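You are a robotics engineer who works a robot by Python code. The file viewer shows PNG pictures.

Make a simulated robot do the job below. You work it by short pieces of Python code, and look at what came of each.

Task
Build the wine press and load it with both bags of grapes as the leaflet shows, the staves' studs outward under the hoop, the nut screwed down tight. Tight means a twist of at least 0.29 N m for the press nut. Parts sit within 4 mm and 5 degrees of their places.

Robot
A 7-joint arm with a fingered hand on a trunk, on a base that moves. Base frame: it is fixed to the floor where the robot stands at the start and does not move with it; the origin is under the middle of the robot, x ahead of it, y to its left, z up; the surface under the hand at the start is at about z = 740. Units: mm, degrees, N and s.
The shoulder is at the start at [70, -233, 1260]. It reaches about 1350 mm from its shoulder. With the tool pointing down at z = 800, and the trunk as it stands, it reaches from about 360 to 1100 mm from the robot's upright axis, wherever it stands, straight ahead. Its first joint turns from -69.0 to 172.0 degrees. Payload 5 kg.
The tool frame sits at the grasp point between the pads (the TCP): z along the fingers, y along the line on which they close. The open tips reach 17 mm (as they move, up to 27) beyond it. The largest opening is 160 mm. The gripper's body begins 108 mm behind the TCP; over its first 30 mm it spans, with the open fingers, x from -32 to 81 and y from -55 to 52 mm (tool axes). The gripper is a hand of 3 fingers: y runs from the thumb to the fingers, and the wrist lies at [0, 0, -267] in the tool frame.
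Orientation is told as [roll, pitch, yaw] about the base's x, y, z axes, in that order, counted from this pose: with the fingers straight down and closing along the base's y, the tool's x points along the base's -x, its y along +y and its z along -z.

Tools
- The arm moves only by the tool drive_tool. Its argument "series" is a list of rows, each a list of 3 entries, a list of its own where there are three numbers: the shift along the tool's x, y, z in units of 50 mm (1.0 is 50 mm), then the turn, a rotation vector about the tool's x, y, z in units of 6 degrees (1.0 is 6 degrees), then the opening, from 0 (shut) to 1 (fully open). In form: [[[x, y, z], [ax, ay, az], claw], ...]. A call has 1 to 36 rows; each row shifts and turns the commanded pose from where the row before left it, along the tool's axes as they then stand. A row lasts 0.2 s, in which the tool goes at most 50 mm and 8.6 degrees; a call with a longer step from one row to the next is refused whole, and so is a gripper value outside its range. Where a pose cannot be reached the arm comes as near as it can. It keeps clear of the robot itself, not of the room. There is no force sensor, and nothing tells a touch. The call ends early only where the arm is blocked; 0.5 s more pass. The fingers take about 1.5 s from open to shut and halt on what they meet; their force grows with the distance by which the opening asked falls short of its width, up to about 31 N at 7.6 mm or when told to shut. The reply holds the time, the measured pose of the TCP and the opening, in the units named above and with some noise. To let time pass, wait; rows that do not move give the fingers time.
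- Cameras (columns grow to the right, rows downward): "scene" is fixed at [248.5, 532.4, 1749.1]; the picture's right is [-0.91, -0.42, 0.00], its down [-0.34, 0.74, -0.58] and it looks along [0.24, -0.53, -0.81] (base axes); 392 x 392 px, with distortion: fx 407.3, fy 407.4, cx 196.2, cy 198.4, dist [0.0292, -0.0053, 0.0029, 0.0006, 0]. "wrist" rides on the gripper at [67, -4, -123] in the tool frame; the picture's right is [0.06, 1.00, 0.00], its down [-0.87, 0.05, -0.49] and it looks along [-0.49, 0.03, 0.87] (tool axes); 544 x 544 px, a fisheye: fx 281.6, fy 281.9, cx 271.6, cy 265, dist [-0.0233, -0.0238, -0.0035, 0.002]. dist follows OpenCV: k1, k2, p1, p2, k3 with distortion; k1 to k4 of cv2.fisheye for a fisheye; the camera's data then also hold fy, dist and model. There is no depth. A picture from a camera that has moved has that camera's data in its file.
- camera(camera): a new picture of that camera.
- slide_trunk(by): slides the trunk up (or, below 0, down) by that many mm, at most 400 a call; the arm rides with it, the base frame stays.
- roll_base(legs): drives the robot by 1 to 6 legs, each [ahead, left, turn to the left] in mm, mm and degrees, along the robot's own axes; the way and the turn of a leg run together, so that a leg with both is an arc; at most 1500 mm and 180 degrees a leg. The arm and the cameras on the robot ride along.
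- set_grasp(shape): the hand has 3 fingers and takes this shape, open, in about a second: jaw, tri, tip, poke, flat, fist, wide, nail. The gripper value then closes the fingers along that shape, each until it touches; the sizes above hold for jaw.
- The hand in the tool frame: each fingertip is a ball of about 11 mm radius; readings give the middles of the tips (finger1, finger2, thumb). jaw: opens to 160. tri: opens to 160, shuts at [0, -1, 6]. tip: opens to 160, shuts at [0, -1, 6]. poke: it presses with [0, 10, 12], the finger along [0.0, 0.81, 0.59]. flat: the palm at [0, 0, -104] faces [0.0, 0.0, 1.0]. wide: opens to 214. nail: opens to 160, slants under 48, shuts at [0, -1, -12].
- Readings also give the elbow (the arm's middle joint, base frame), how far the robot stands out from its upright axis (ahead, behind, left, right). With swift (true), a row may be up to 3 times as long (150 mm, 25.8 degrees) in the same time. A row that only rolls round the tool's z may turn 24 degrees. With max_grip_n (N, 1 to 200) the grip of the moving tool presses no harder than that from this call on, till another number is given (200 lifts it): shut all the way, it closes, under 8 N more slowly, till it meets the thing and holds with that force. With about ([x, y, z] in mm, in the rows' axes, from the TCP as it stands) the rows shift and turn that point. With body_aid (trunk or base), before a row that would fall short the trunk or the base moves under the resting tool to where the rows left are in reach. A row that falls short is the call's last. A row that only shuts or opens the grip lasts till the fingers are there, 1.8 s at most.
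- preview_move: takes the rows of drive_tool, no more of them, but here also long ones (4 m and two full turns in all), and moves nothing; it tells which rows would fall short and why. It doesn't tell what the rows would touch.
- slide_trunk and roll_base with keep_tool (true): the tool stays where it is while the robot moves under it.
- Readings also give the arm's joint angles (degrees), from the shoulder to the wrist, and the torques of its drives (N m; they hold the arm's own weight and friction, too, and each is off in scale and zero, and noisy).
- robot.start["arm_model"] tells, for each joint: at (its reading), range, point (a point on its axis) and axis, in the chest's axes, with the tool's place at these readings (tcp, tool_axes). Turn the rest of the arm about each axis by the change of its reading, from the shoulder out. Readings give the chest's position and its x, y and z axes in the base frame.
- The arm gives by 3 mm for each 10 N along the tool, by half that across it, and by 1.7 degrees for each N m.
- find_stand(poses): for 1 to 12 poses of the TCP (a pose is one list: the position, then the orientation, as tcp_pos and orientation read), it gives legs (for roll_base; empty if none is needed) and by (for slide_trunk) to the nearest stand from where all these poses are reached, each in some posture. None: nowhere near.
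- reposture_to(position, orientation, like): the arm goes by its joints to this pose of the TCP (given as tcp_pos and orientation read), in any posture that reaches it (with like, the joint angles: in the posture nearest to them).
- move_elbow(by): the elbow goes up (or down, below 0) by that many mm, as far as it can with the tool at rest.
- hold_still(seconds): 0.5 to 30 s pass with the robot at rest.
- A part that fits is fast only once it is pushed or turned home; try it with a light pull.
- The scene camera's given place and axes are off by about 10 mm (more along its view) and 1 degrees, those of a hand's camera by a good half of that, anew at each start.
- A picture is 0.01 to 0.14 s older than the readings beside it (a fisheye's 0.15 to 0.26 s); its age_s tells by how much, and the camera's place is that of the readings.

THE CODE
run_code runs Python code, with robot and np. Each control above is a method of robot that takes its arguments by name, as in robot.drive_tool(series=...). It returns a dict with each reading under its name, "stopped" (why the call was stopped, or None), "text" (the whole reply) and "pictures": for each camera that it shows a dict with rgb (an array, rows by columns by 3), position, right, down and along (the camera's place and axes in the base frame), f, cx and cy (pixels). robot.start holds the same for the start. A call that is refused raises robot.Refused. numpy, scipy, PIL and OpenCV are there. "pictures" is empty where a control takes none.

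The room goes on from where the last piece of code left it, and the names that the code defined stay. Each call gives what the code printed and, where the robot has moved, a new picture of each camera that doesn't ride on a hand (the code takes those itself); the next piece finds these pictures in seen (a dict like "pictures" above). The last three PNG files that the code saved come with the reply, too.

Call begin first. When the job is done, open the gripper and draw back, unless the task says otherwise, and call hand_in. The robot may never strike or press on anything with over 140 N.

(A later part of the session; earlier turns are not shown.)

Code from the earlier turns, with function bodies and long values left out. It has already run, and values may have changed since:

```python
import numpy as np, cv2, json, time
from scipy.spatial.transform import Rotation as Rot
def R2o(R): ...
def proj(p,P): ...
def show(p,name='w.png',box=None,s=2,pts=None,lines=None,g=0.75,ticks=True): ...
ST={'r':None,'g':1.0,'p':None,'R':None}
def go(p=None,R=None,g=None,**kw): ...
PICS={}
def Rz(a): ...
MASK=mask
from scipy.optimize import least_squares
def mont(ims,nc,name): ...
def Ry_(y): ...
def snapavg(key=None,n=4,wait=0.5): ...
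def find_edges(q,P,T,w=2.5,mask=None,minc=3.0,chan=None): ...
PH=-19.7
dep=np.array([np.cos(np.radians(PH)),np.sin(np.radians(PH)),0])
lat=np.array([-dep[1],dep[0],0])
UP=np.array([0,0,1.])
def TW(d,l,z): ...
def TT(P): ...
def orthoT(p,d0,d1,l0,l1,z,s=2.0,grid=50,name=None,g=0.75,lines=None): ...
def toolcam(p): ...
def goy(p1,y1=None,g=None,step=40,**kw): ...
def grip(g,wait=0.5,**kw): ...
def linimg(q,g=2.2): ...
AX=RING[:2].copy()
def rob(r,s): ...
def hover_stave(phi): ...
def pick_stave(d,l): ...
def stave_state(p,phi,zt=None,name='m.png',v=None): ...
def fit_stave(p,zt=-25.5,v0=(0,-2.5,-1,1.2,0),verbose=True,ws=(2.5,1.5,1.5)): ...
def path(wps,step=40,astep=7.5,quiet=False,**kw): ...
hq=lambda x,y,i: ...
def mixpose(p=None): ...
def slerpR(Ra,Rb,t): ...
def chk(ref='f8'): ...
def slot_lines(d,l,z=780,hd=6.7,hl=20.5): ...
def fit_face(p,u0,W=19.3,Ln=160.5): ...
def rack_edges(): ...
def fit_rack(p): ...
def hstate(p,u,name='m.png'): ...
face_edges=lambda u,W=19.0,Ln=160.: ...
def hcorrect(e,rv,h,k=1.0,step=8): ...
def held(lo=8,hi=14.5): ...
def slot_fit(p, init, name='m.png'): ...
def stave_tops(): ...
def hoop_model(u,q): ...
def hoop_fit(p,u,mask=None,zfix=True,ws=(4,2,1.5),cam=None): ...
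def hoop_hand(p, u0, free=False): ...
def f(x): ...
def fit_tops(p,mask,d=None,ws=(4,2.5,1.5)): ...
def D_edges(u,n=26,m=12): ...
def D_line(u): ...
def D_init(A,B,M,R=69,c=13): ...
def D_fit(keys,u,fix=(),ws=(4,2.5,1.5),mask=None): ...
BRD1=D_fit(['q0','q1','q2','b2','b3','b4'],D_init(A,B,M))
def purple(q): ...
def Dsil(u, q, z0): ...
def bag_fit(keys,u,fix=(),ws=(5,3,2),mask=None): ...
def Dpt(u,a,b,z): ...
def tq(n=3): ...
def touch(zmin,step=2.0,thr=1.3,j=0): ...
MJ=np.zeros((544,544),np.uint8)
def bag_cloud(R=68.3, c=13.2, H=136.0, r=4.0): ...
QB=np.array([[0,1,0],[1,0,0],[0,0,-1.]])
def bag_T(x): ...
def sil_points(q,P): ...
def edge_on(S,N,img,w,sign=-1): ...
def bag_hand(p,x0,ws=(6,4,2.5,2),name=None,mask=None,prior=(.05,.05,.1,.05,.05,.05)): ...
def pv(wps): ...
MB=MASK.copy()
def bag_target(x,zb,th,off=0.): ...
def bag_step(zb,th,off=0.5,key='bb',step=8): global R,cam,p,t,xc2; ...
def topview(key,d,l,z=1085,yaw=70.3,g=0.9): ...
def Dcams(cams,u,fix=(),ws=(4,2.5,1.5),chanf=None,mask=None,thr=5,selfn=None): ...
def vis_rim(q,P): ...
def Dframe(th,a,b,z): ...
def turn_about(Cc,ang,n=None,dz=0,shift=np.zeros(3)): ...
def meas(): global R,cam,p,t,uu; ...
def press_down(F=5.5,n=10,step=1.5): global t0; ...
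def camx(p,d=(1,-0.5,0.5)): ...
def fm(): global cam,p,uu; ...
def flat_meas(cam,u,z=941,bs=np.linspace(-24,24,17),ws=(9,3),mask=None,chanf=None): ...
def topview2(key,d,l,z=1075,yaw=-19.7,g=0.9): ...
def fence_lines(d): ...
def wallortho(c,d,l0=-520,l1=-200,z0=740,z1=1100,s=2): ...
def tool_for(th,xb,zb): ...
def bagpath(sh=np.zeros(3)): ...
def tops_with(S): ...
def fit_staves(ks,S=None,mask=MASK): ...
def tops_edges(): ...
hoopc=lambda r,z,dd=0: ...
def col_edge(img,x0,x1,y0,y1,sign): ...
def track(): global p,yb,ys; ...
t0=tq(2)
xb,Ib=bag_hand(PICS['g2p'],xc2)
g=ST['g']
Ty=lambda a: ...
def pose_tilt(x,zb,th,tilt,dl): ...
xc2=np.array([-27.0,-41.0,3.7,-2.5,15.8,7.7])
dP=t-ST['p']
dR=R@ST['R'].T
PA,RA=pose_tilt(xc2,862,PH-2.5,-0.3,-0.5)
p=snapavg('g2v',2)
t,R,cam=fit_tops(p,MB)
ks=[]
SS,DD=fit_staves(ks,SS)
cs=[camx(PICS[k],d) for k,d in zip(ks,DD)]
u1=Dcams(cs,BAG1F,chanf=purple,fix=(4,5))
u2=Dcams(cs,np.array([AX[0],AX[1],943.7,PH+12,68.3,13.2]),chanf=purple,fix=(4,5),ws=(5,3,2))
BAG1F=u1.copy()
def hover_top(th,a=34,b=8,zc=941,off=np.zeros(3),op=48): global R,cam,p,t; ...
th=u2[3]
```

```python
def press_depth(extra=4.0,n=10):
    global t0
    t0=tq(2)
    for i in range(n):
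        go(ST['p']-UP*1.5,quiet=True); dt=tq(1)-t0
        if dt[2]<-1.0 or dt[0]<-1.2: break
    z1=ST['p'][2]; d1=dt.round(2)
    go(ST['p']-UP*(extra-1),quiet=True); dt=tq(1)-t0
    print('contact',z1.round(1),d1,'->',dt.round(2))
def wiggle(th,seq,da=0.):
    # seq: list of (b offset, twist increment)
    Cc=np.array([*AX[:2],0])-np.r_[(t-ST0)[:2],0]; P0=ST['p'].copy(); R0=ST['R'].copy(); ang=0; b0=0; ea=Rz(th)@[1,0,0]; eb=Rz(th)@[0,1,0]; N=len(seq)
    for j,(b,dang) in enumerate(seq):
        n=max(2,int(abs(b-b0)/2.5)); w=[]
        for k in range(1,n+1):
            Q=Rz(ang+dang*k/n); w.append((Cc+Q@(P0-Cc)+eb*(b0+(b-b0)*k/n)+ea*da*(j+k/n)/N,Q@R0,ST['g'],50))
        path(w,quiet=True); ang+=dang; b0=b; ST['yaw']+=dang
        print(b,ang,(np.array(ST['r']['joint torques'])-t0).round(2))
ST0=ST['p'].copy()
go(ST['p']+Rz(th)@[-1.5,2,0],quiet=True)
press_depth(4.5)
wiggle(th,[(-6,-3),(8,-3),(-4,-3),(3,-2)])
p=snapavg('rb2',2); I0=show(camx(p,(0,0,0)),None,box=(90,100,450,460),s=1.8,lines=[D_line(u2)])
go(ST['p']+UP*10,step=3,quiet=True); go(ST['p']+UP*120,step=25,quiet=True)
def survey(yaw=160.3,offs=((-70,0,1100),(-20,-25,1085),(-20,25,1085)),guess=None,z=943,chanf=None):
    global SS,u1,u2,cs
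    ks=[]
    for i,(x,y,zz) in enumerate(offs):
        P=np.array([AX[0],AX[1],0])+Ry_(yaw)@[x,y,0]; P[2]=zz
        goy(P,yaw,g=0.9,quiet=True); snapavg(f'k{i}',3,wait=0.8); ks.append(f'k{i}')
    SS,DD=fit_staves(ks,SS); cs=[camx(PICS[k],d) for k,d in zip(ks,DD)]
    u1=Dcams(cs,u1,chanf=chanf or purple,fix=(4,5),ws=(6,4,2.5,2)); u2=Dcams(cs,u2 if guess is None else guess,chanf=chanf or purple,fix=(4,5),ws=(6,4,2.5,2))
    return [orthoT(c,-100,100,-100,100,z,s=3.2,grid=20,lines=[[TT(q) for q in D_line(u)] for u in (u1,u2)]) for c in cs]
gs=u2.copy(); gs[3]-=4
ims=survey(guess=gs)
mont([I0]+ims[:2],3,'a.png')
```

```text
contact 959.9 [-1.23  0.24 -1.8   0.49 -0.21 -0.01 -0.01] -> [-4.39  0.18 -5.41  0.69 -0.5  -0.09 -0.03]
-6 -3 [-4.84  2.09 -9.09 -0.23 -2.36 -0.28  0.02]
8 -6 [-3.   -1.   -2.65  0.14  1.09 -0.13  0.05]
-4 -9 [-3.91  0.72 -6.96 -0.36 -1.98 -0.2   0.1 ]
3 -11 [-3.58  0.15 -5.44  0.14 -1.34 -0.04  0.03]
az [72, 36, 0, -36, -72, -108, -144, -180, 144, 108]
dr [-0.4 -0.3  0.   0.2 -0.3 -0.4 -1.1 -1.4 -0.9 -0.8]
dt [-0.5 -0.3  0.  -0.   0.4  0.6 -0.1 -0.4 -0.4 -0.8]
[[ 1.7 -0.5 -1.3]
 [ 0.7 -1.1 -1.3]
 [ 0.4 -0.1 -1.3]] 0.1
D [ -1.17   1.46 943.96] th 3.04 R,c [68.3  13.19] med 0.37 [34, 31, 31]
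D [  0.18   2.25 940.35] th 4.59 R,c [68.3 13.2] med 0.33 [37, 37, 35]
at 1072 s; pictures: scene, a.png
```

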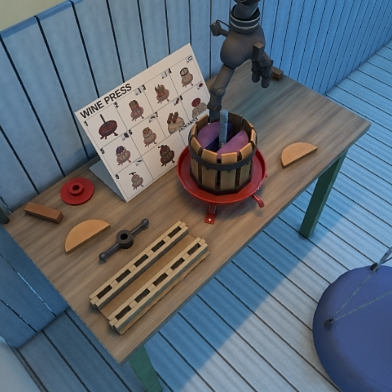

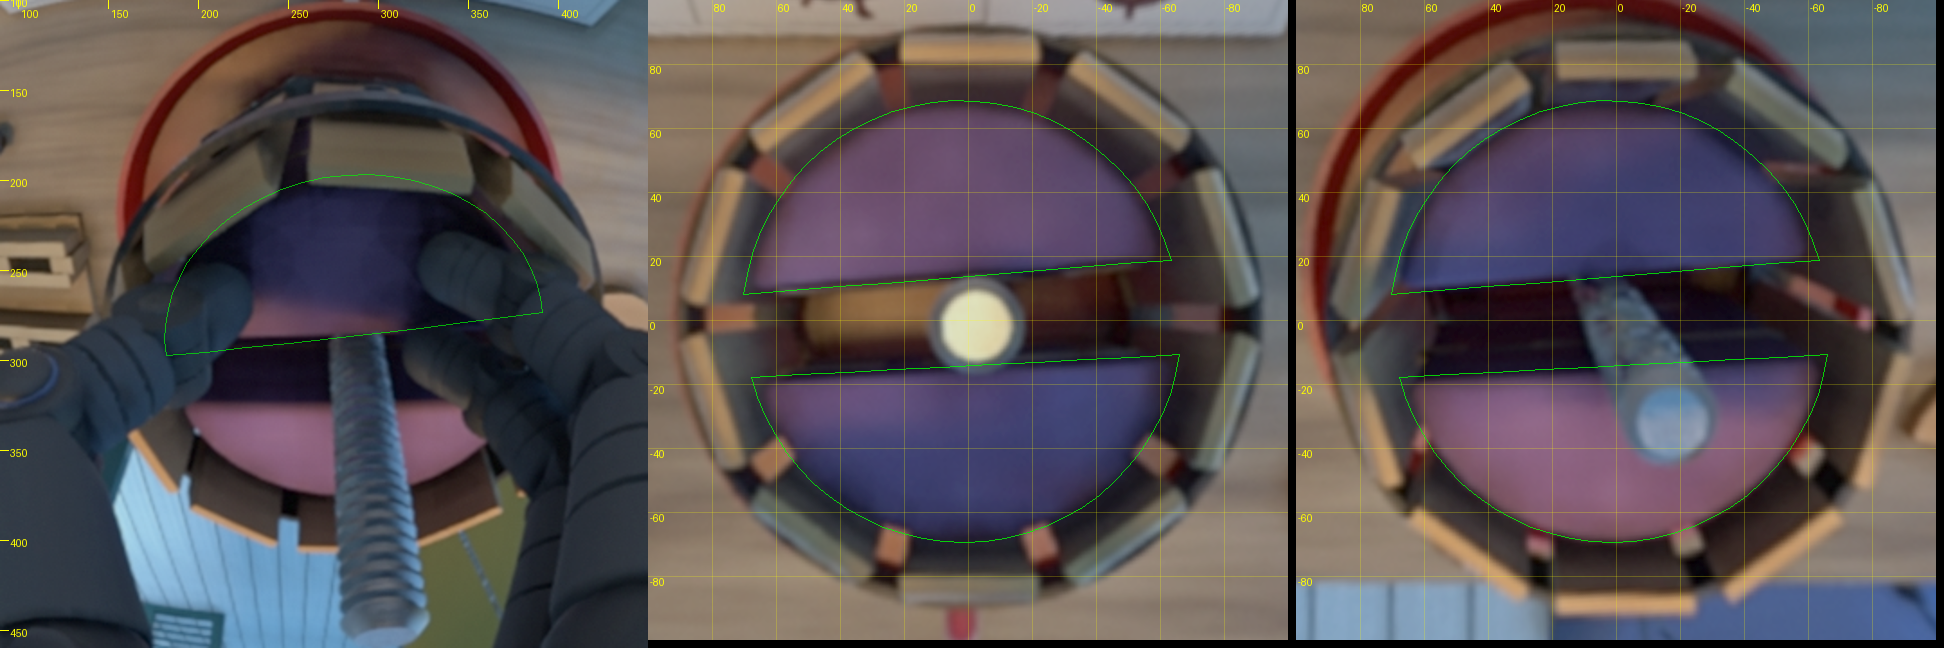

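```python
th=u2[3]
hover_top(th,a=33.5,b=9.5); ST0=ST['p'].copy()
press_depth(4.5)
wiggle(th,[(-7,-2.5),(6,-2.5),(-7,-2.5),(-1,-1.5)])
go(ST['p']+UP*10,step=3,quiet=True); go(ST['p']+UP*120,step=25,quiet=True)
gs=u2.copy(); gs[3]-=3
ims=survey(guess=gs)
mont(ims[:2],2,'a.png')
```

```text
tops d [ 0.88 -0.12  0.39] 37 0.2
tops d [ 0.5  -0.39  0.95] 29 0.16
[ 49.9  -24.33 961.98]
[ 19.4  -25.26 961.47]
[ 34.94  46.46 961.35]
contact 959.7 [-2.14 -0.15 -2.38  0.97 -0.32  0.21 -0.05] -> [-4.86  0.13 -5.8   0.51 -0.2  -0.03 -0.05]
-7 -2.5 [ -4.58   2.38 -10.19  -0.01  -2.77  -0.18   0.06]
6 -5.0 [-4.15 -0.38 -3.72 -0.22  1.52 -0.48  0.05]
-7 -7.5 [-4.91  0.87 -8.27  0.58 -2.3  -0.05  0.04]
-1 -9.0 [-4.7  -1.26 -4.04  0.04  1.16 -0.29 -0.01]
az [72, 36, 0, -36, -72, -108, -144, -180, 144, 108]
dr [-0.7 -0.4  0.2  1.2  0.6 -0.6 -1.3 -2.6 -2.4 -1.4]
dt [-0.5 -0.3 -0.2 -0.2  0.3  0.8  0.1 -0.2 -0.2 -0.7]
[[ 1.8 -0.  -1.7]
 [ 0.8 -0.9 -2.1]
 [ 0.8  0.7 -0.6]] 0.11
D [ -1.21   1.26 944.15] th 2.97 R,c [68.3 13.2] med 0.36 [34, 32, 33]
D [  0.69   2.38 940.24] th 3.18 R,c [68.29 13.2 ] med 0.35 [36, 36, 38]
at 1098 s; pictures: scene, a.png
```

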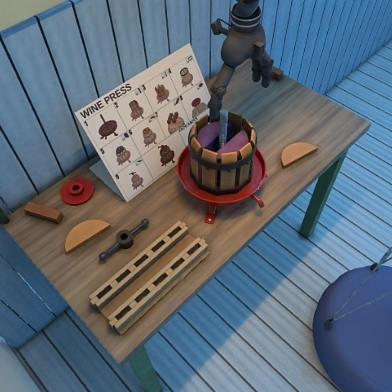

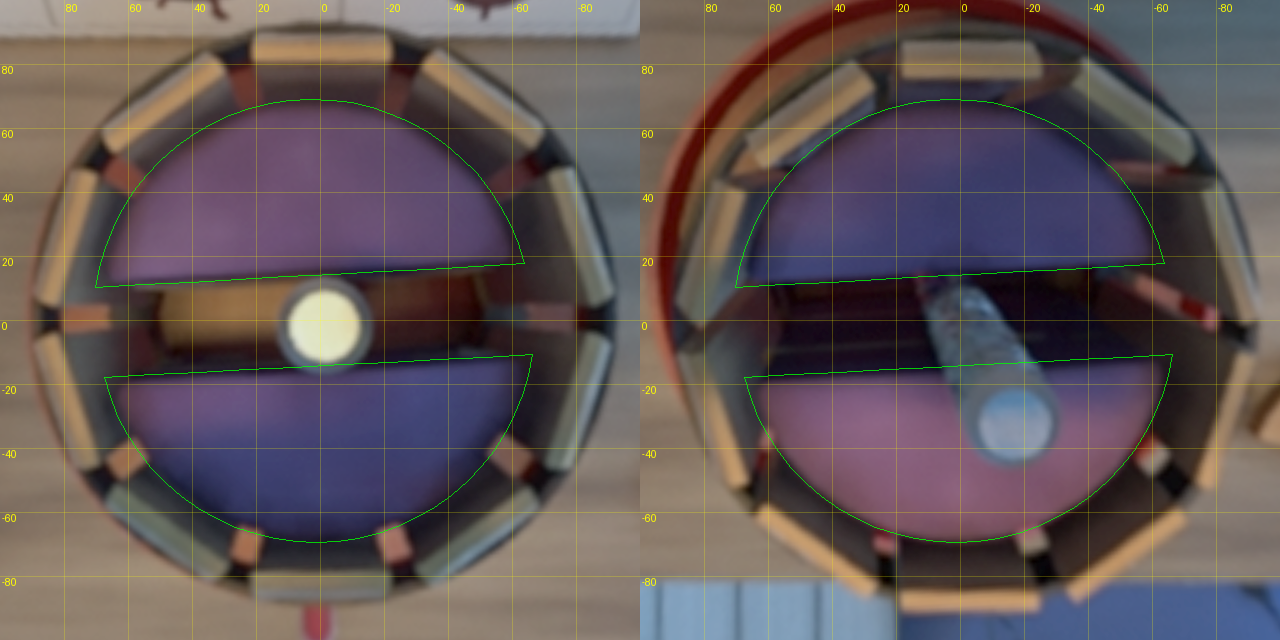

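```python
th=u2[3]
hover_top(th,a=34,b=13,op=38); ST0=ST['p'].copy()
press_depth(4.5)
wiggle(th,[(-2,-3),(-4.5,-3),(-7,-3)])
go(ST['p']+UP*10,step=3,quiet=True); go(ST['p']+UP*120,step=25,quiet=True)
gs=u2.copy(); gs[3]-=1.5; gs[:2]-=lat[:2]*2
ims=survey(guess=gs)
for u in (u1,u2): print('centroid',TT(Dpt(u,36,0,0)))
mont(ims[:2],2,'a.png')
```

```text
tops d [-0.37 -0.61 -0.41] 36 0.12
tops d [ 0.25 -0.43  1.4 ] 28 0.14
[ 50.83 -16.35 960.87]
[ 20.63 -16.96 960.35]
[ 35.24  42.13 961.28]
contact 958.6 [-1.55  0.15 -2.18 -0.24 -0.02 -0.15  0.02] -> [-4.41  0.51 -6.52 -0.6   0.04 -0.52  0.05]
-2 -3 [-5.55  1.42 -9.24 -1.1  -0.9  -0.66  0.15]
-4.5 -6 [ -4.91   2.77 -10.9   -0.8   -2.38  -0.63   0.15]
-7 -9 [-4.23  0.94 -6.82  1.16 -1.58 -0.12 -0.04]
az [72, 36, 0, -36, -72, -108, -144, -180, 144, 108]
dr [-0.4 -0.2  0.5  1.2  0.6 -0.7 -1.4 -2.5 -2.2 -1.2]
dt [-0.5 -0.2 -0.1 -0.   0.5  0.8 -0.  -0.2 -0.3 -0.7]
[[ 1.6 -1.4 -1.8]
 [ 2.2 -0.4 -2. ]
 [ 0.6  0.1 -0.7]] 0.11
D [ -1.1    1.56 944.29] th 3.1 R,c [68.3  13.19] med 0.32 [32, 31, 31]
D [  1.15   1.89 940.2 ] th 1.66 R,c [68.29 13.2 ] med 0.29 [35, 35, 36]
centroid [-37.05  -0.39   0.  ]
centroid [37.14  2.93  0.  ]
at 1123 s; pictures: scene, a.png
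```

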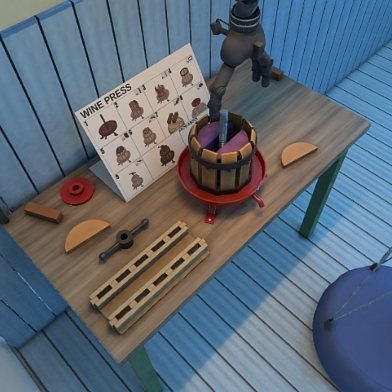

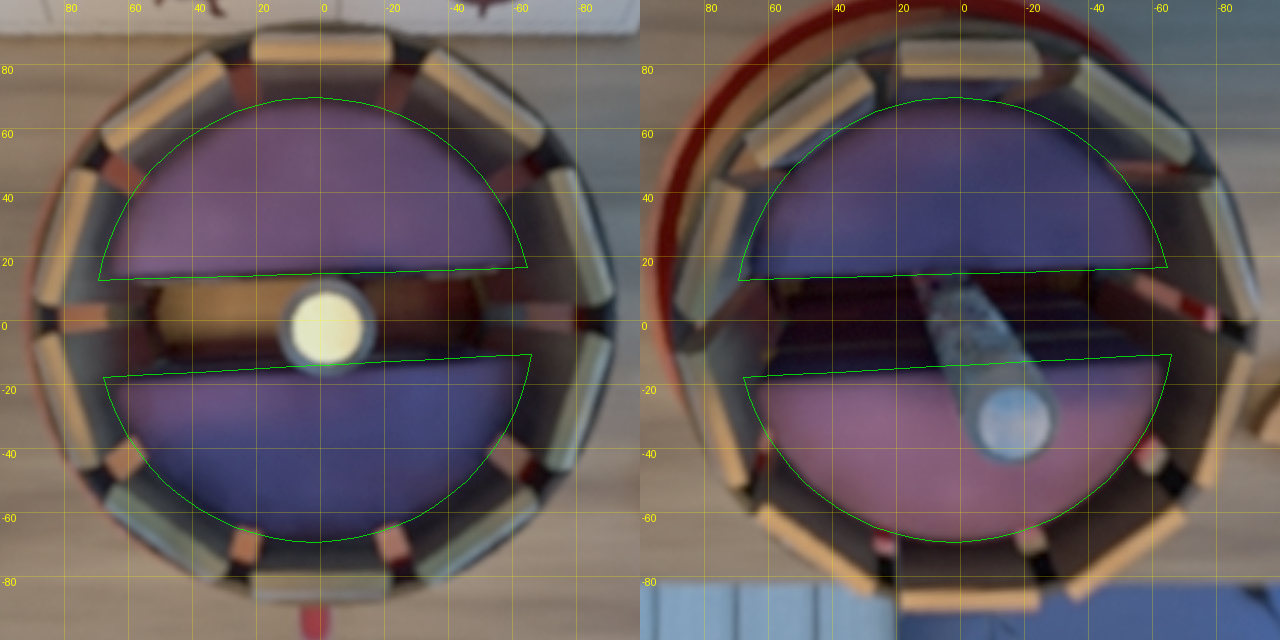

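```python
th=u2[3]
hover_top(th,a=34,b=13,op=38); ST0=ST['p'].copy()
press_depth(4.5)
wiggle(th,[(-2.5,-2.5),(-5,-2.5),(-8,-2.5)],da=-1.5)
go(ST['p']+UP*10,step=3,quiet=True); go(ST['p']+UP*120,step=25,quiet=True)
gs=u2.copy(); gs[3]-=1.
ims=survey(guess=gs)
for u in (u1,u2): print('centroid',TT(Dpt(u,36,0,0)))
mont(ims[:2],2,'a.png')
```

```text
tops d [1.22 0.62 0.86] 38 0.17
tops d [ 0.13 -0.6   1.32] 29 0.16
[ 49.94 -16.1  959.64]
[ 19.24 -15.69 959.47]
[ 33.58  44.26 959.47]
contact 958.7 [-1.71  0.55 -2.31  0.34 -0.03 -0.1  -0.02] -> [-5.61 -0.77 -7.8   0.1  -0.56 -0.01  0.03]
-2.5 -2.5 [-4.54  0.84 -7.55  0.23 -1.   -0.2   0.03]
-5 -5.0 [ -5.4    1.38 -10.05   0.32  -2.48  -0.17   0.07]
-8 -7.5 [-4.42  1.25 -8.51  0.7  -2.28  0.12 -0.02]
az [72, 36, 0, -36, -72, -108, -144, -180, 144, 108]
dr [-0.5 -0.3  0.3  1.2  0.6 -0.8 -1.4 -2.5 -2.4 -1.4]
dt [-0.5 -0.3 -0.2 -0.1  0.4  0.7 -0.1 -0.3 -0.2 -0.8]
[[ 1.6 -0.3 -1.2]
 [ 0.3 -0.5 -2.2]
 [ 0.6 -0.4 -1.2]] 0.12
D [ -1.04   1.54 944.11] th 3.23 R,c [68.3  13.19] med 0.33 [32, 32, 34]
D [  1.84   0.34 939.43] th 0.73 R,c [68.29 13.2 ] med 0.34 [38, 37, 37]
centroid [-36.98  -0.48   0.  ]
centroid [37.84  0.8   0.  ]
at 1148 s; pictures: scene, a.png
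```

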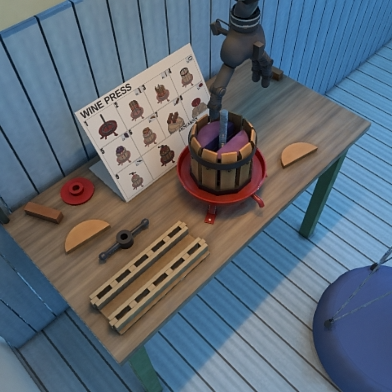

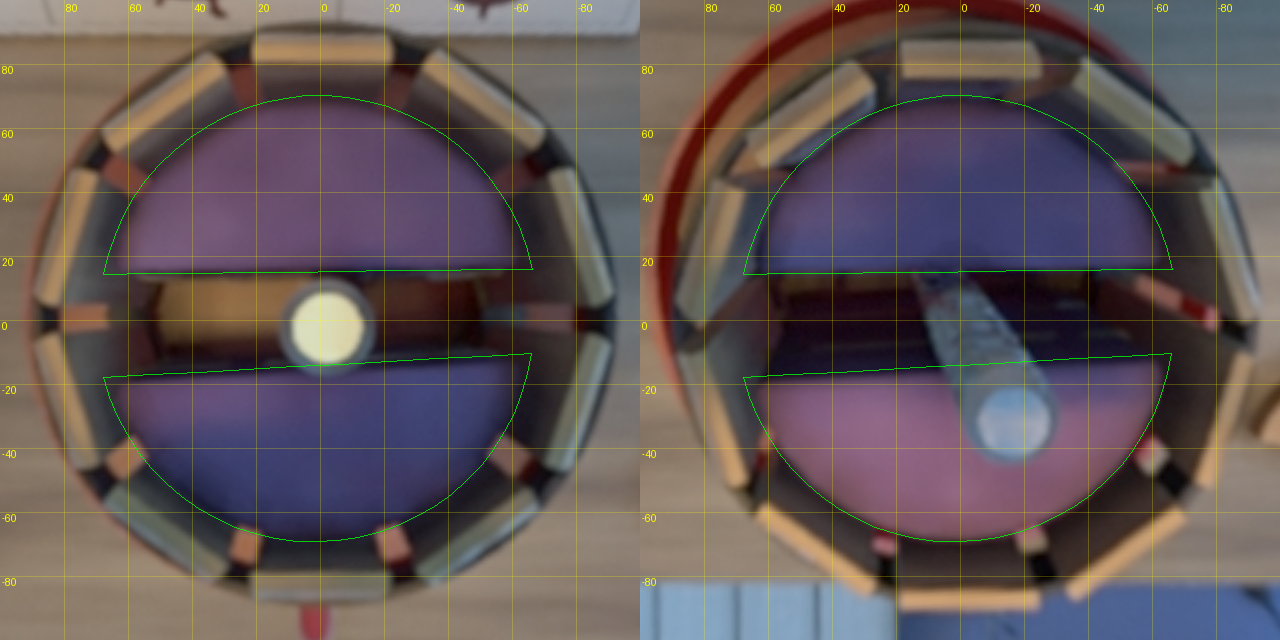

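```python
th=u1[3]
hover_top(th,a=33.5,b=9,op=42); ST0=ST['p'].copy()
press_depth(4.5)
wiggle(th,[(-6,-2.5),(9,-3),(3,-1.5)])
go(ST['p']+UP*10,step=3,quiet=True); go(ST['p']+UP*125,step=25,quiet=True)
u1[3]-=1.5
ims=survey(yaw=-19.7)
for u in (u1,u2): print('centroid',TT(Dpt(u,36,0,0)))
mont(ims[:2],2,'a.png')
```

```text
tops d [ 2.43 -0.42  0.29] 38 0.15
tops d [-0.02  1.06 -0.2 ] 15 0.18
[ 50.5  -22.79 958.07]
[ 20.5  -23.29 958.2 ]
[ 36.09  41.63 958.72]
contact 957.6 [-2.11 -0.59 -2.41 -0.02  0.16  0.06  0.04] -> [-3.57 -0.07 -5.08 -0.71  0.26 -0.08  0.04]
-6 -2.5 [-6.24 -3.01 -3.22  0.12  3.02  0.16  0.1 ]
9 -5.5 [-5.3   0.66 -8.84  0.21 -1.31  0.2   0.07]
3 -7.0 [-6.09  0.02 -8.71  0.07 -0.18  0.22  0.05]
az [72, 36, 0, -36, -72, -108, -144, -180, 144, 108]
dr [-1.  -1.5  3.1 -1.4 -0.9 -0.4 -0.5  1.2  1.4 -0.5]
dt [ 0.3  0.5 -2.  -0.6 -0.5 -0.2 -0.3 -0.2  0.6  0.3]
[[-0.1  0.1 -2.3]
 [ 0.9  0.3 -1.1]
 [ 0.1 -0.6 -1.3]] 0.1
D [ -2.3    0.48 941.48] th 1.38 R,c [68.3  13.19] med 0.39 [38, 35, 37]
D [  0.37   0.5  941.63] th 0.97 R,c [68.29 13.2 ] med 0.22 [37, 32, 30]
centroid [-38.29  -0.38   0.  ]
centroid [36.37  1.12  0.  ]
at 1176 s; pictures: scene, a.png
```

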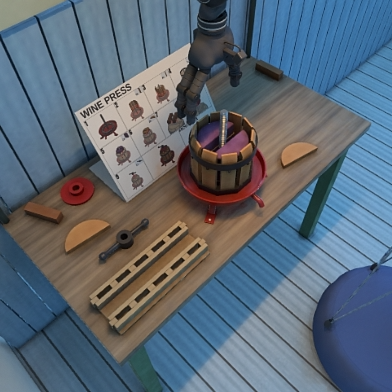

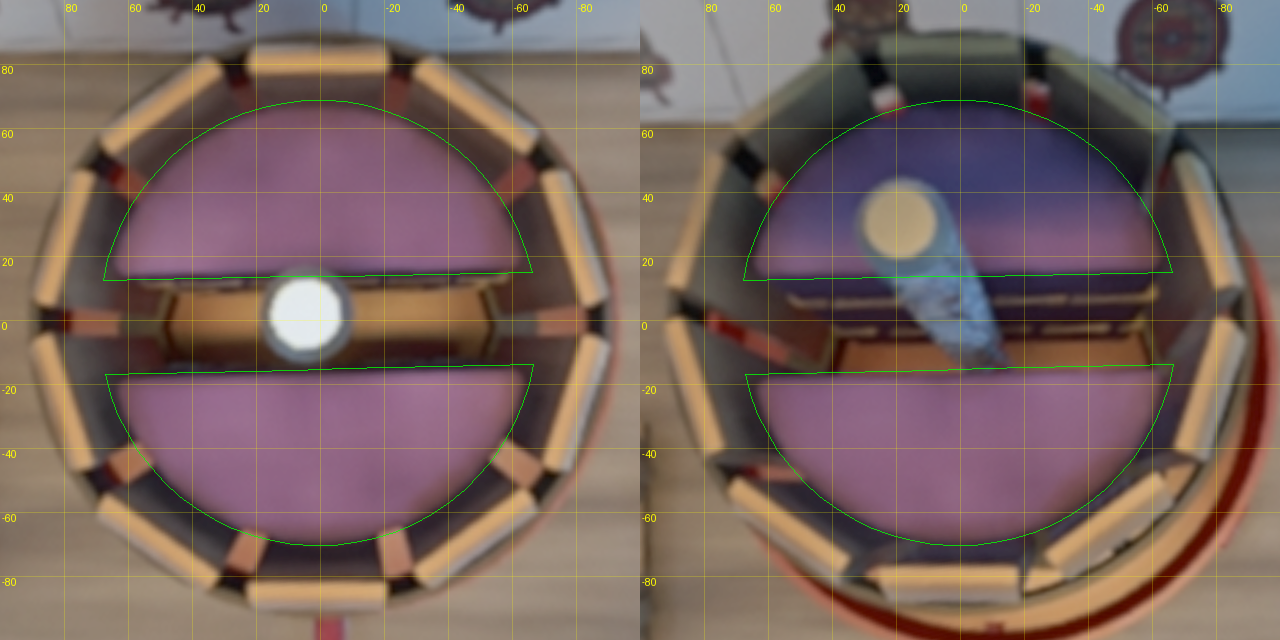

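```python
BAG1F=u1.copy(); BAG2F=u2.copy()
S0=SS.copy(); S0[2]=[-1.5,0]
SS,DD=fit_staves(['k0','k1','k2'],S0)
BRD1=np.array(BRD1,float); yw=(BRD1[3]-90)%360; print(yw)
Pg=Dpt(BRD1,39,24,760)
print(pv([(TW(-60,-200,1100),Ry_(100),0.5),(Pg+UP*200,Ry_(170),0.5),(Pg+UP*150,Ry_(yw),0.5),(Pg,Ry_(yw),0.5),(Pg+UP*320,Ry_(yw),0.5),(TW(40,-100,1080),Ry_(250.3),0.5),(TW(40,25,1080),Ry_(250.3),0.5),(TW(40,25,985),Ry_(250.3),0.5)]))
```

```text
az [72, 36, 0, -36, -72, -108, -144, -180, 144, 108]
dr [-1.  -1.5 -3.7 -1.4 -0.9 -0.4 -0.5  1.2  1.4 -0.5]
dt [ 0.3  0.5 -0.3 -0.6 -0.5 -0.2 -0.3 -0.2  0.6  0.3]
[[-0.1  0.1 -2.4]
 [ 0.9  0.3 -1.1]
 [ 0.1 -0.6 -1.3]] 0.1
237.98588868173147
every row is in reach
at 1176 s; pictures: scene
```

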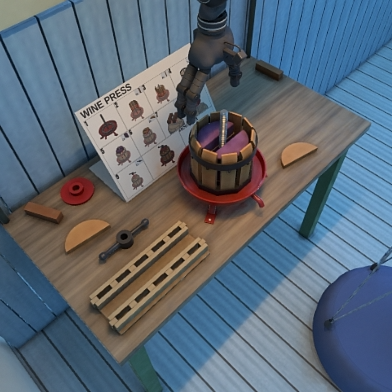

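```python
def nudge_stave(az,r_to,z=961,yaw=None):
    # az: table azimuth of the stave; finger1 leads along tool x
    A=PH+az; yw=(A-180+85)%360-85; e=Rz(A)@[1,0,0]; Rn=Ry_(yw); f1=np.array([15,10.7,5.5])
    Pn=lambda r,zz: np.array([AX[0],AX[1],zz])+e*(r-11)-Rn@f1
    goy(Pn(64,1085),yw,g=0.9,quiet=True); p=snapavg('n0',2,wait=0.8); t,R,cam=fit_tops(p,MASK); dP=t-ST['p']; dv=t-mixpose(p)[0]
    grip(0.0,wait=0.5); f1=np.array(ST['r']['fingertips'][0])
    go(Pn(64,z)-dP,step=20,quiet=True)
    ts=[mixpose(snapavg('n1',1))[0]+dv for i in range(2)]; dP=np.mean(ts,0)-ST['p']; t0=tq(1)
    go(Pn(r_to,z)-dP,step=1.5,quiet=True); print((tq(1)-t0).round(2)); p=snapavg('n2',2); t=mixpose(p)[0]+dv
    print('tip surface r',((t+Rn@f1)[:2]-AX[:2])@e[:2]+11)
    I=show(camx(p,dv),None,box=(130,130,410,410),s=2.3,pts=tops_with(np.zeros((10,2))))
    go(Pn(64,z)-dP,step=4,quiet=True); go(Pn(64,1085)-dP,step=25,quiet=True); return I
I0=nudge_stave(0,73.8)
SS[2]=[-0.5,0]; SS[7]=[0,0]; SS[8]=[0,0]
ims=survey(yaw=160.3)
mont([I0]+ims[:2],3,'a.png')
```

```text
tops d [-0.56 -0.04 -1.58] 90 0.15
open 0.0 [[14.8, 2.4, 5.0], [-14.2, 2.8, 4.8], [0.2, -6.2, 3.2]] None
[ 0.33  0.29  0.06 -0.08 -0.07  0.01 -0.02]
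tip surface r 73.72738544349824
az [72, 36, 0, -36, -72, -108, -144, -180, 144, 108]
dr [-0.4 -0.6 -0.3 -0.6 -0.7 -0.8 -1.6 -1.3 -1.  -0.7]
dt [-0.5  0.1  0.1 -0.   0.5  0.5 -0.  -0.5 -0.3 -0.7]
[[ 1.3  0.2 -1.8]
 [ 0.9 -0.  -1.6]
 [ 0.8 -0.3 -0.7]] 0.11
D [ -0.91   0.69 943.76] th 1.4 R,c [68.3  13.19] med 0.29 [33, 32, 33]
D [  1.48   0.84 940.22] th 0.76 R,c [68.29 13.2 ] med 0.32 [35, 35, 36]
at 1204 s; pictures: scene, a.png
```

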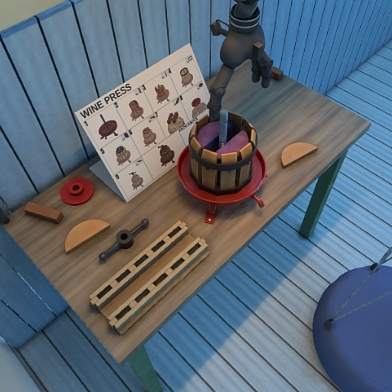

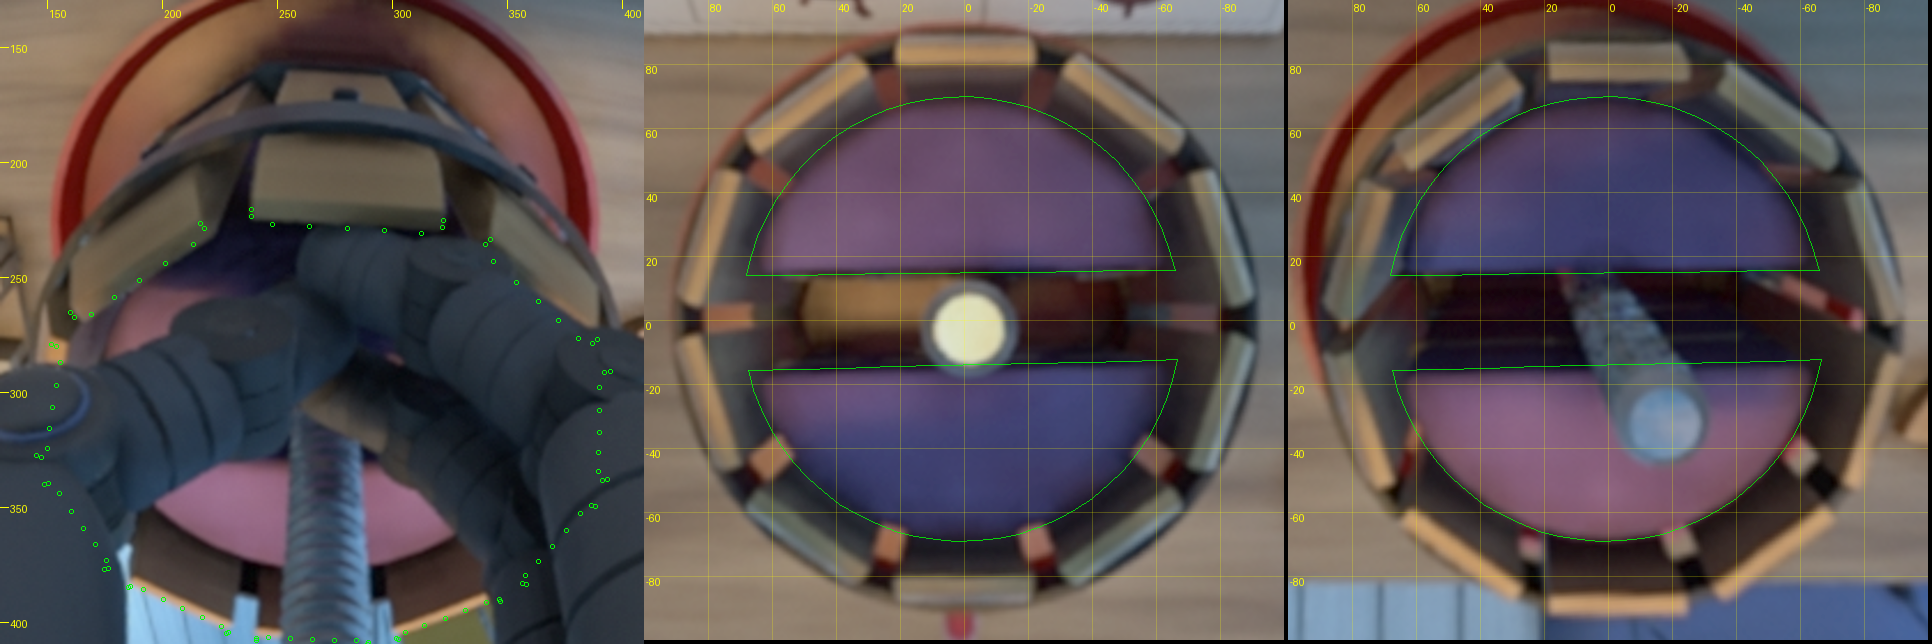

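```python
yw=(BRD1[3]-90)%360; Pg=Dpt(BRD1,39,24,760)
goy(TW(-30,-200,1100),190,quiet=True); goy(Dpt(BRD1,39,-30,1000),yw,quiet=True)
goy(Dpt(BRD1,39,-40,870),yw); snapavg('d1a',3)
goy(Dpt(BRD1,39,10,820),yw,g=0.9); p=snapavg('d1b',3); t,R=mixpose(p); dP=t-ST['p']; print(dP)
B=D_fit(['d1a','d1b'],BRD1,fix=(2,4,5),ws=(6,4,2.5,1.5))
B_=D_fit(['d1a','d1b'],B)
mont([show(camx(PICS[k],(0,0,0)),None,box=(150,60,400,360),s=2.8,lines=[D_line(B)]) for k in ('d1a','d1b')],2,'a.png')
```

```text
at [ 339.1 -433.3  868.7] err [-1.87 -1.13 -1.3 ] aerr [ 0.14  0.03 -0.19] open 144.2 q [86.6, 36.8, -128.2, 120.7, -55.3, -22.0, -160.4]
at [ 366.4 -392.1  817.1] err [-1.08 -2.33 -2.9 ] aerr [-0.03  0.14 -0.09] open 144.2 q [82.0, 31.2, -127.0, 112.7, -53.5, -21.4, -161.5]
[-0.78 -3.6  -3.16]
D [ 328.98 -376.96  759.64  -32.1    69.     12.33] [-128.46 -243.86  759.64] th-table -12.4 med 0.09 [38, 38]
D [ 328.91 -377.23  758.91  -32.1    69.18   12.06] [-128.43 -244.14  758.91] th-table -12.4 med 0.11 [38, 38]
at 1211 s; pictures: scene, a.png
```

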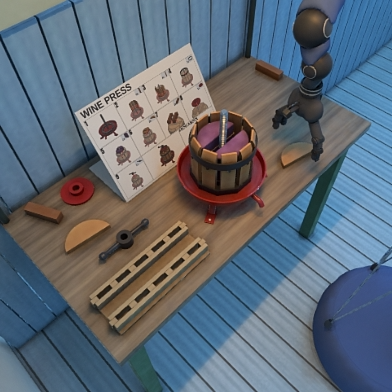

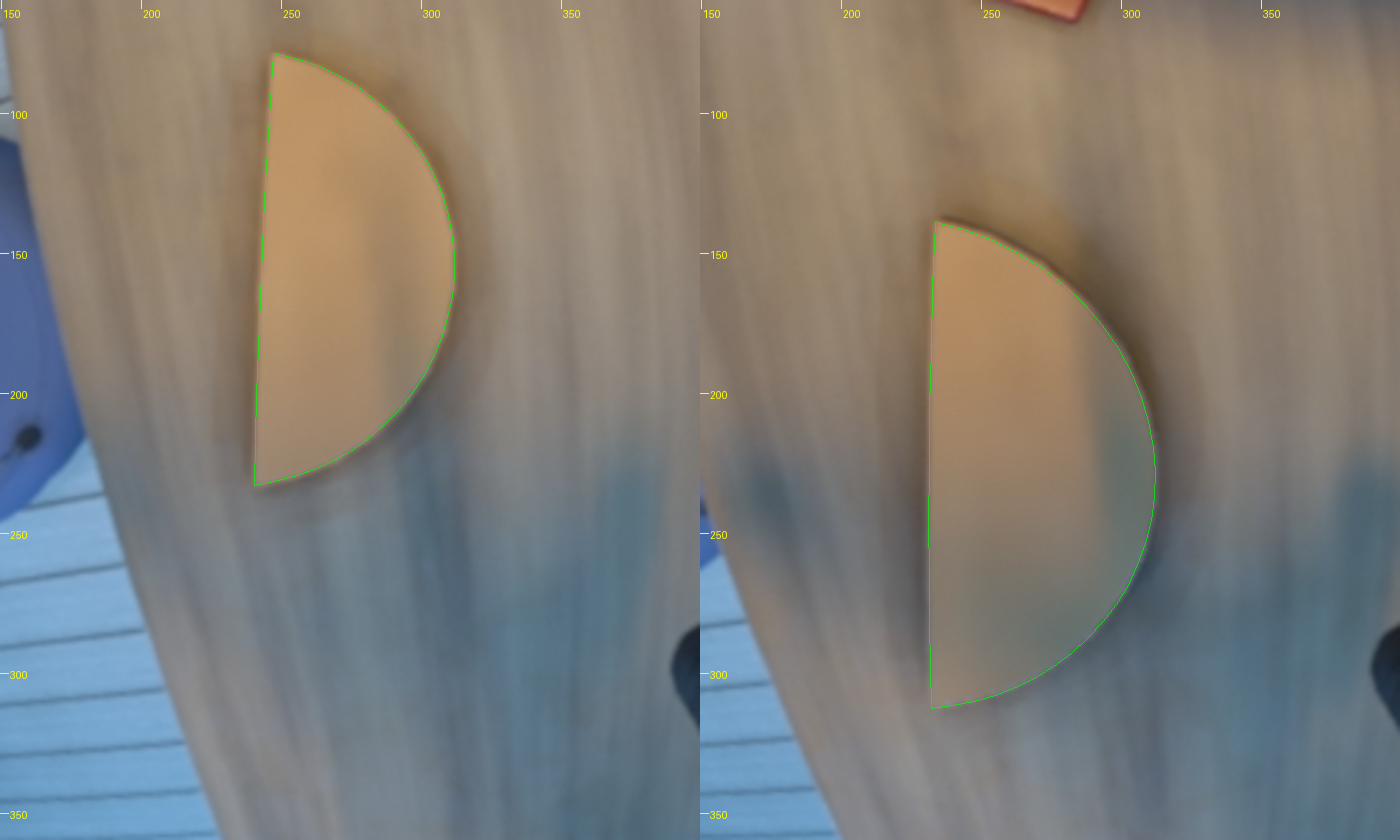

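```python
Tx=lambda a: Rot.from_rotvec([a,0,0],degrees=True).as_matrix()
def board_hand(p,x0,ws=(6,4,2.5,1.5),prior=(.05,.05,.1,.3,.1,.05),Rc=(69,12.3)):
    # x: circle centre of the top face in the tool frame, rotvec
    q=toolcam(p); L=linimg(p); x=np.array(x0,float); x0=x.copy()
    P0,T0=D_edges(np.array([0,0,0,0,*Rc]),n=40,m=24)
    def PT(y):
        Q=Rot.from_rotvec(y[3:6],degrees=True).as_matrix()@QB; return y[:3]+P0@Q.T,T0@Q.T
    for w in ws:
        P,T=PT(x); e,n,ok,g=find_edges(q,P,T,w,np.ones_like(MASK),5,chan=L)
        ok&=~((P[:,1]<-15)&(P[:,0]>-24)&(P[:,0]<16))&~((P[:,1]>0)&(P[:,0]>-42)&(P[:,0]<32))
        s=least_squares(lambda y:np.r_[rob(np.sum((proj(q,PT(y)[0])-e)*n,1)[ok],.5),(y-x0)*prior],x); x=s.x
    print('board',x,'n',ok.sum(),'med',np.median(np.abs(s.fun)).round(2))
    return x,show(q,None,box=(180,150,380,400),s=3,pts=PT(x)[0][ok])
def pick_board(B,dP,b=25):
    global xb,p,t,R
    yw=ST['yaw']+((B[3]-90-ST['yaw']+180)%360-180); Pg=Dpt(B,40,b,760.3); Rg=Ry_(yw)@Tx(-1.0)
    goy(Pg+UP*35-dP,yw,g=68/160,quiet=True); grip(68/160)
    go(Pg+UP*20-dP,Rg,step=10,quiet=True)
    dP=np.mean([mixpose(snapavg('t',1))[0]-ST['p'] for i in range(2)],0)
    go(Pg-dP,Rg,step=6,quiet=True)
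    p=snapavg('d1c',2); t,R=mixpose(p); print(t-Pg)
    Qe=R.T@Rz(B[3]); xe=np.r_[R.T@(Dpt(B,0,0,B[2])-t),Rot.from_matrix(Qe@QB.T).as_rotvec(degrees=True)]; print('expected',xe)
    xb,I=board_hand(p,xe)
    grip(54/160,max_grip_n=12); grip(41/160)
    p=snapavg('d1d',2); xb,I1=board_hand(p,xb)
    go(ST['p']+UP*30,step=6,quiet=True)
    p=snapavg('d1e',2); xb,I2=board_hand(p,xb); print(ST['r']['opening'])
    mont([I,I1,I2],3,'a.png')
pick_board(B,dP)
```

```text
open 62.4 [[14.9, 40.2, 6.5], [-15.0, 40.3, 6.4], [0.6, -43.0, 4.2]] None
[1.   0.11 0.92]
expected [-25.66 -40.79   1.     0.83   0.02  -0.04]
board [-25.6  -40.9    0.7   -0.08   0.06   0.29] n 38 med 0.14
open 54.6 [[15.1, 38.0, 7.1], [-14.9, 38.9, 5.2], [0.1, -40.4, 5.0]] None
open 49.3 [[15.4, 29.4, 5.5], [-14.9, 38.9, 5.2], [0.1, -35.8, 4.3]] None
board [-24.2  -39.91   0.86  -0.16  -0.3    2.7 ] n 38 med 0.15
board [-23.25 -39.27  -0.07   0.24   3.1    2.69] n 37 med 0.21
48.5
at 1222 s; pictures: scene, a.png
```

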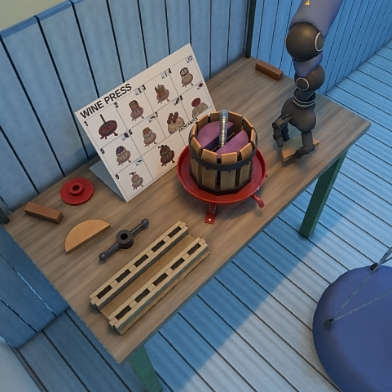

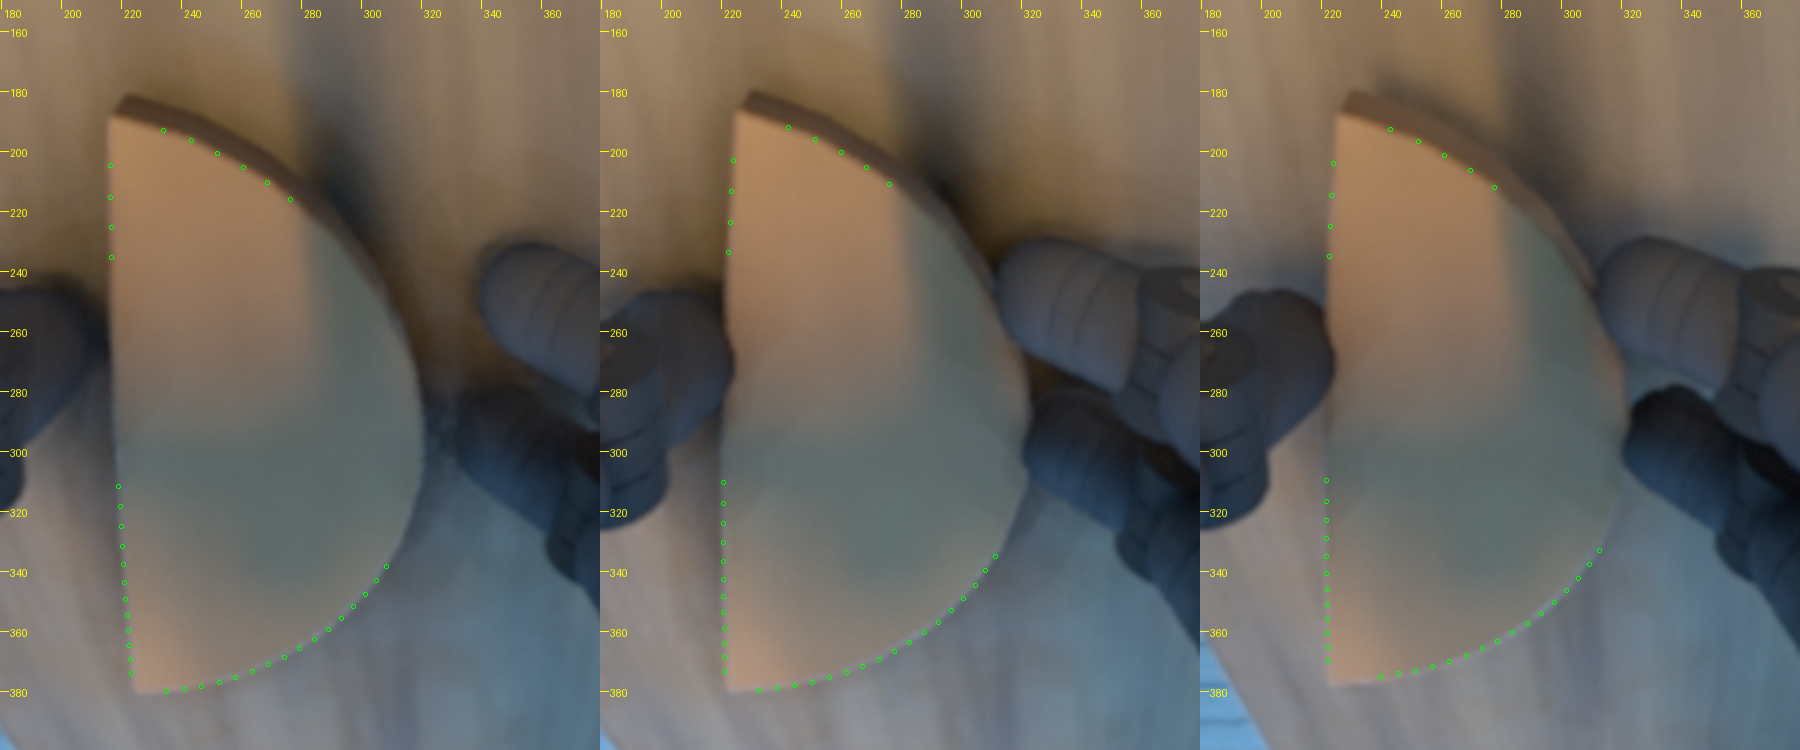

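```python
P0=ST['p'].copy()
for i in range(2):
    path([(P0+UP*30,ST['R'],ST['g'],15),(P0+UP*30+dep*30,ST['R'],ST['g'],15),(P0,ST['R'],ST['g'],15)],quiet=True)
    p=snapavg('d1f',2); xb,I2=board_hand(p,xb); print(ST['r']['opening'],ST['r']['fingertips'])
I2.save('a.png')
```

```text
board [-23.18 -39.3   -0.11   0.14   3.44   2.84] n 35 med 0.17
48.4 [[15.4, 29.4, 5.5], [-14.9, 38.9, 5.2], [0.4, -35.7, 5.2]]
board [-23.32 -39.34   0.39  -0.09   3.25   3.02] n 35 med 0.15
48.4 [[15.4, 29.4, 5.5], [-14.9, 38.9, 5.2], [0.4, -35.7, 5.2]]
at 1227 s; pictures: scene, a.png
```

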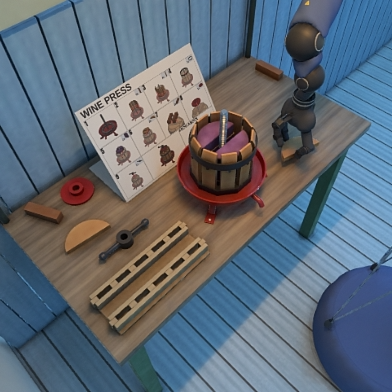

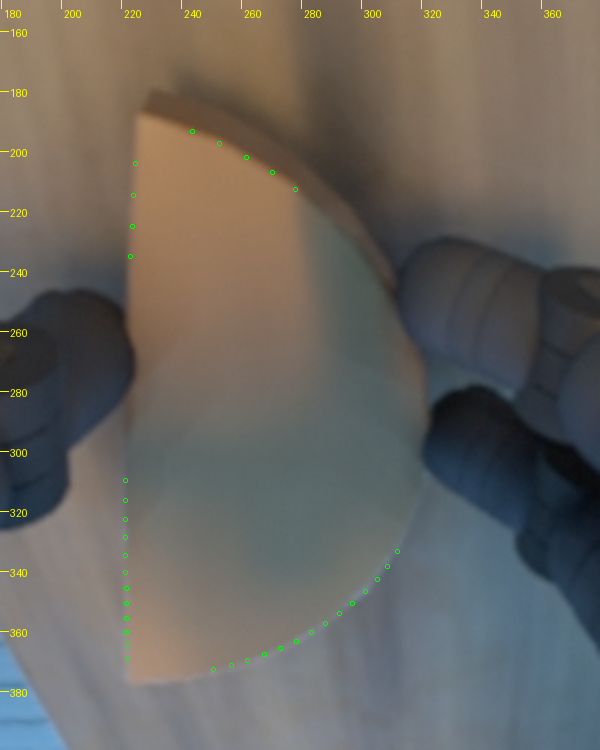

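```python
def brd_Q(x): return Rot.from_rotvec(x[3:6],degrees=True).as_matrix()@QB
def brd_target(x,ztop,th,off=0.,bo=0.):
    Qw=Rz(th); R=Qw@brd_Q(x).T
    return np.array([AX[0],AX[1],ztop])+Qw@[off,bo,0]-R@x[:3],R
MBd=MASK.copy()
cv2.fillPoly(MBd,[np.array([(212,390),(212,172),(245,168),(295,198),(332,260),(332,340),(280,390)])],0)
cv2.fillPoly(MBd,[np.array([(60,300),(150,250),(225,240),(225,330),(190,500),(60,500)])],0)
cv2.fillPoly(MBd,[np.array([(300,220),(400,230),(500,300),(500,500),(330,500)])],0)
def brd_state(key='bd',n=2):
    global p,t,R,cam,xb
    p=snapavg(key,n); xb,I2=board_hand(p,xb,ws=(3,2,1.5)); t,R,cam=fit_tops(p,MBd); Qw=R@brd_Q(xb)
    print('TCP',TT(t),'centre',TT(t+R@xb[:3]),'yaw',round((np.degrees(np.arctan2(Qw[1,0],Qw[0,0]))-PH+90)%180-90,2),'normal',(Qw[:,2]@np.c_[dep,lat])*57.3,ST['r']['opening'])
    print('tips',[TT(t+R@np.array(q)).round(1) for q in ST['r']['fingertips']])
    mont([show(cam,None,box=(90,80,420,410),s=2.4,pts=tops_edges()[0]),I2],2,'a.png')
g=ST['g']
P1=ST['p'].copy(); P1[2]=1080
Pt,Rt=brd_target(xb,1080,PH,off=6,bo=2); print(TT(Pt),R2o(Rt))
W=[(P1,ST['R'],g,20),(TW(30,-120,1080),Ry_(245),g,20),(Pt,Rt,g,20),(Pt-UP*65,Rt,g,12)]
ok=pv([w[:3] for w in W]+[(Pt-UP*95-dep*5,Rt,g)]); print(ok)
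if ok.startswith('every'):
    path(W,astep=4); ST['yaw']=253; brd_state()
```

```text
[  44.05   27.34 1078.94] [  -0.18   -3.25 -106.68]
every row is in reach
at [ 581.4 -179.9 1013.7] err [-1.41 -0.11 -0.24] aerr [ 0.16 -0.34 -0.21] open 48.2 q [99.1, 6.3, -122.3, 89.0, -62.1, 9.6, -171.5]
board [-23.77 -40.01   0.65   0.8    2.63   3.16] n 37 med 0.13
tops d [-0.68 -0.58 -0.06] 33 0.15
TCP [  43.58   24.81 1012.13] centre [   4.82   -0.94 1012.65] yaw -0.31 normal [0.6  0.39] 48.2
tips [array([  70.4,   41.4, 1006.5]), array([  80.7,   11.5, 1006.3]), array([   7. ,   22.6, 1007.4])]
at 1236 s; pictures: scene, a.png
```

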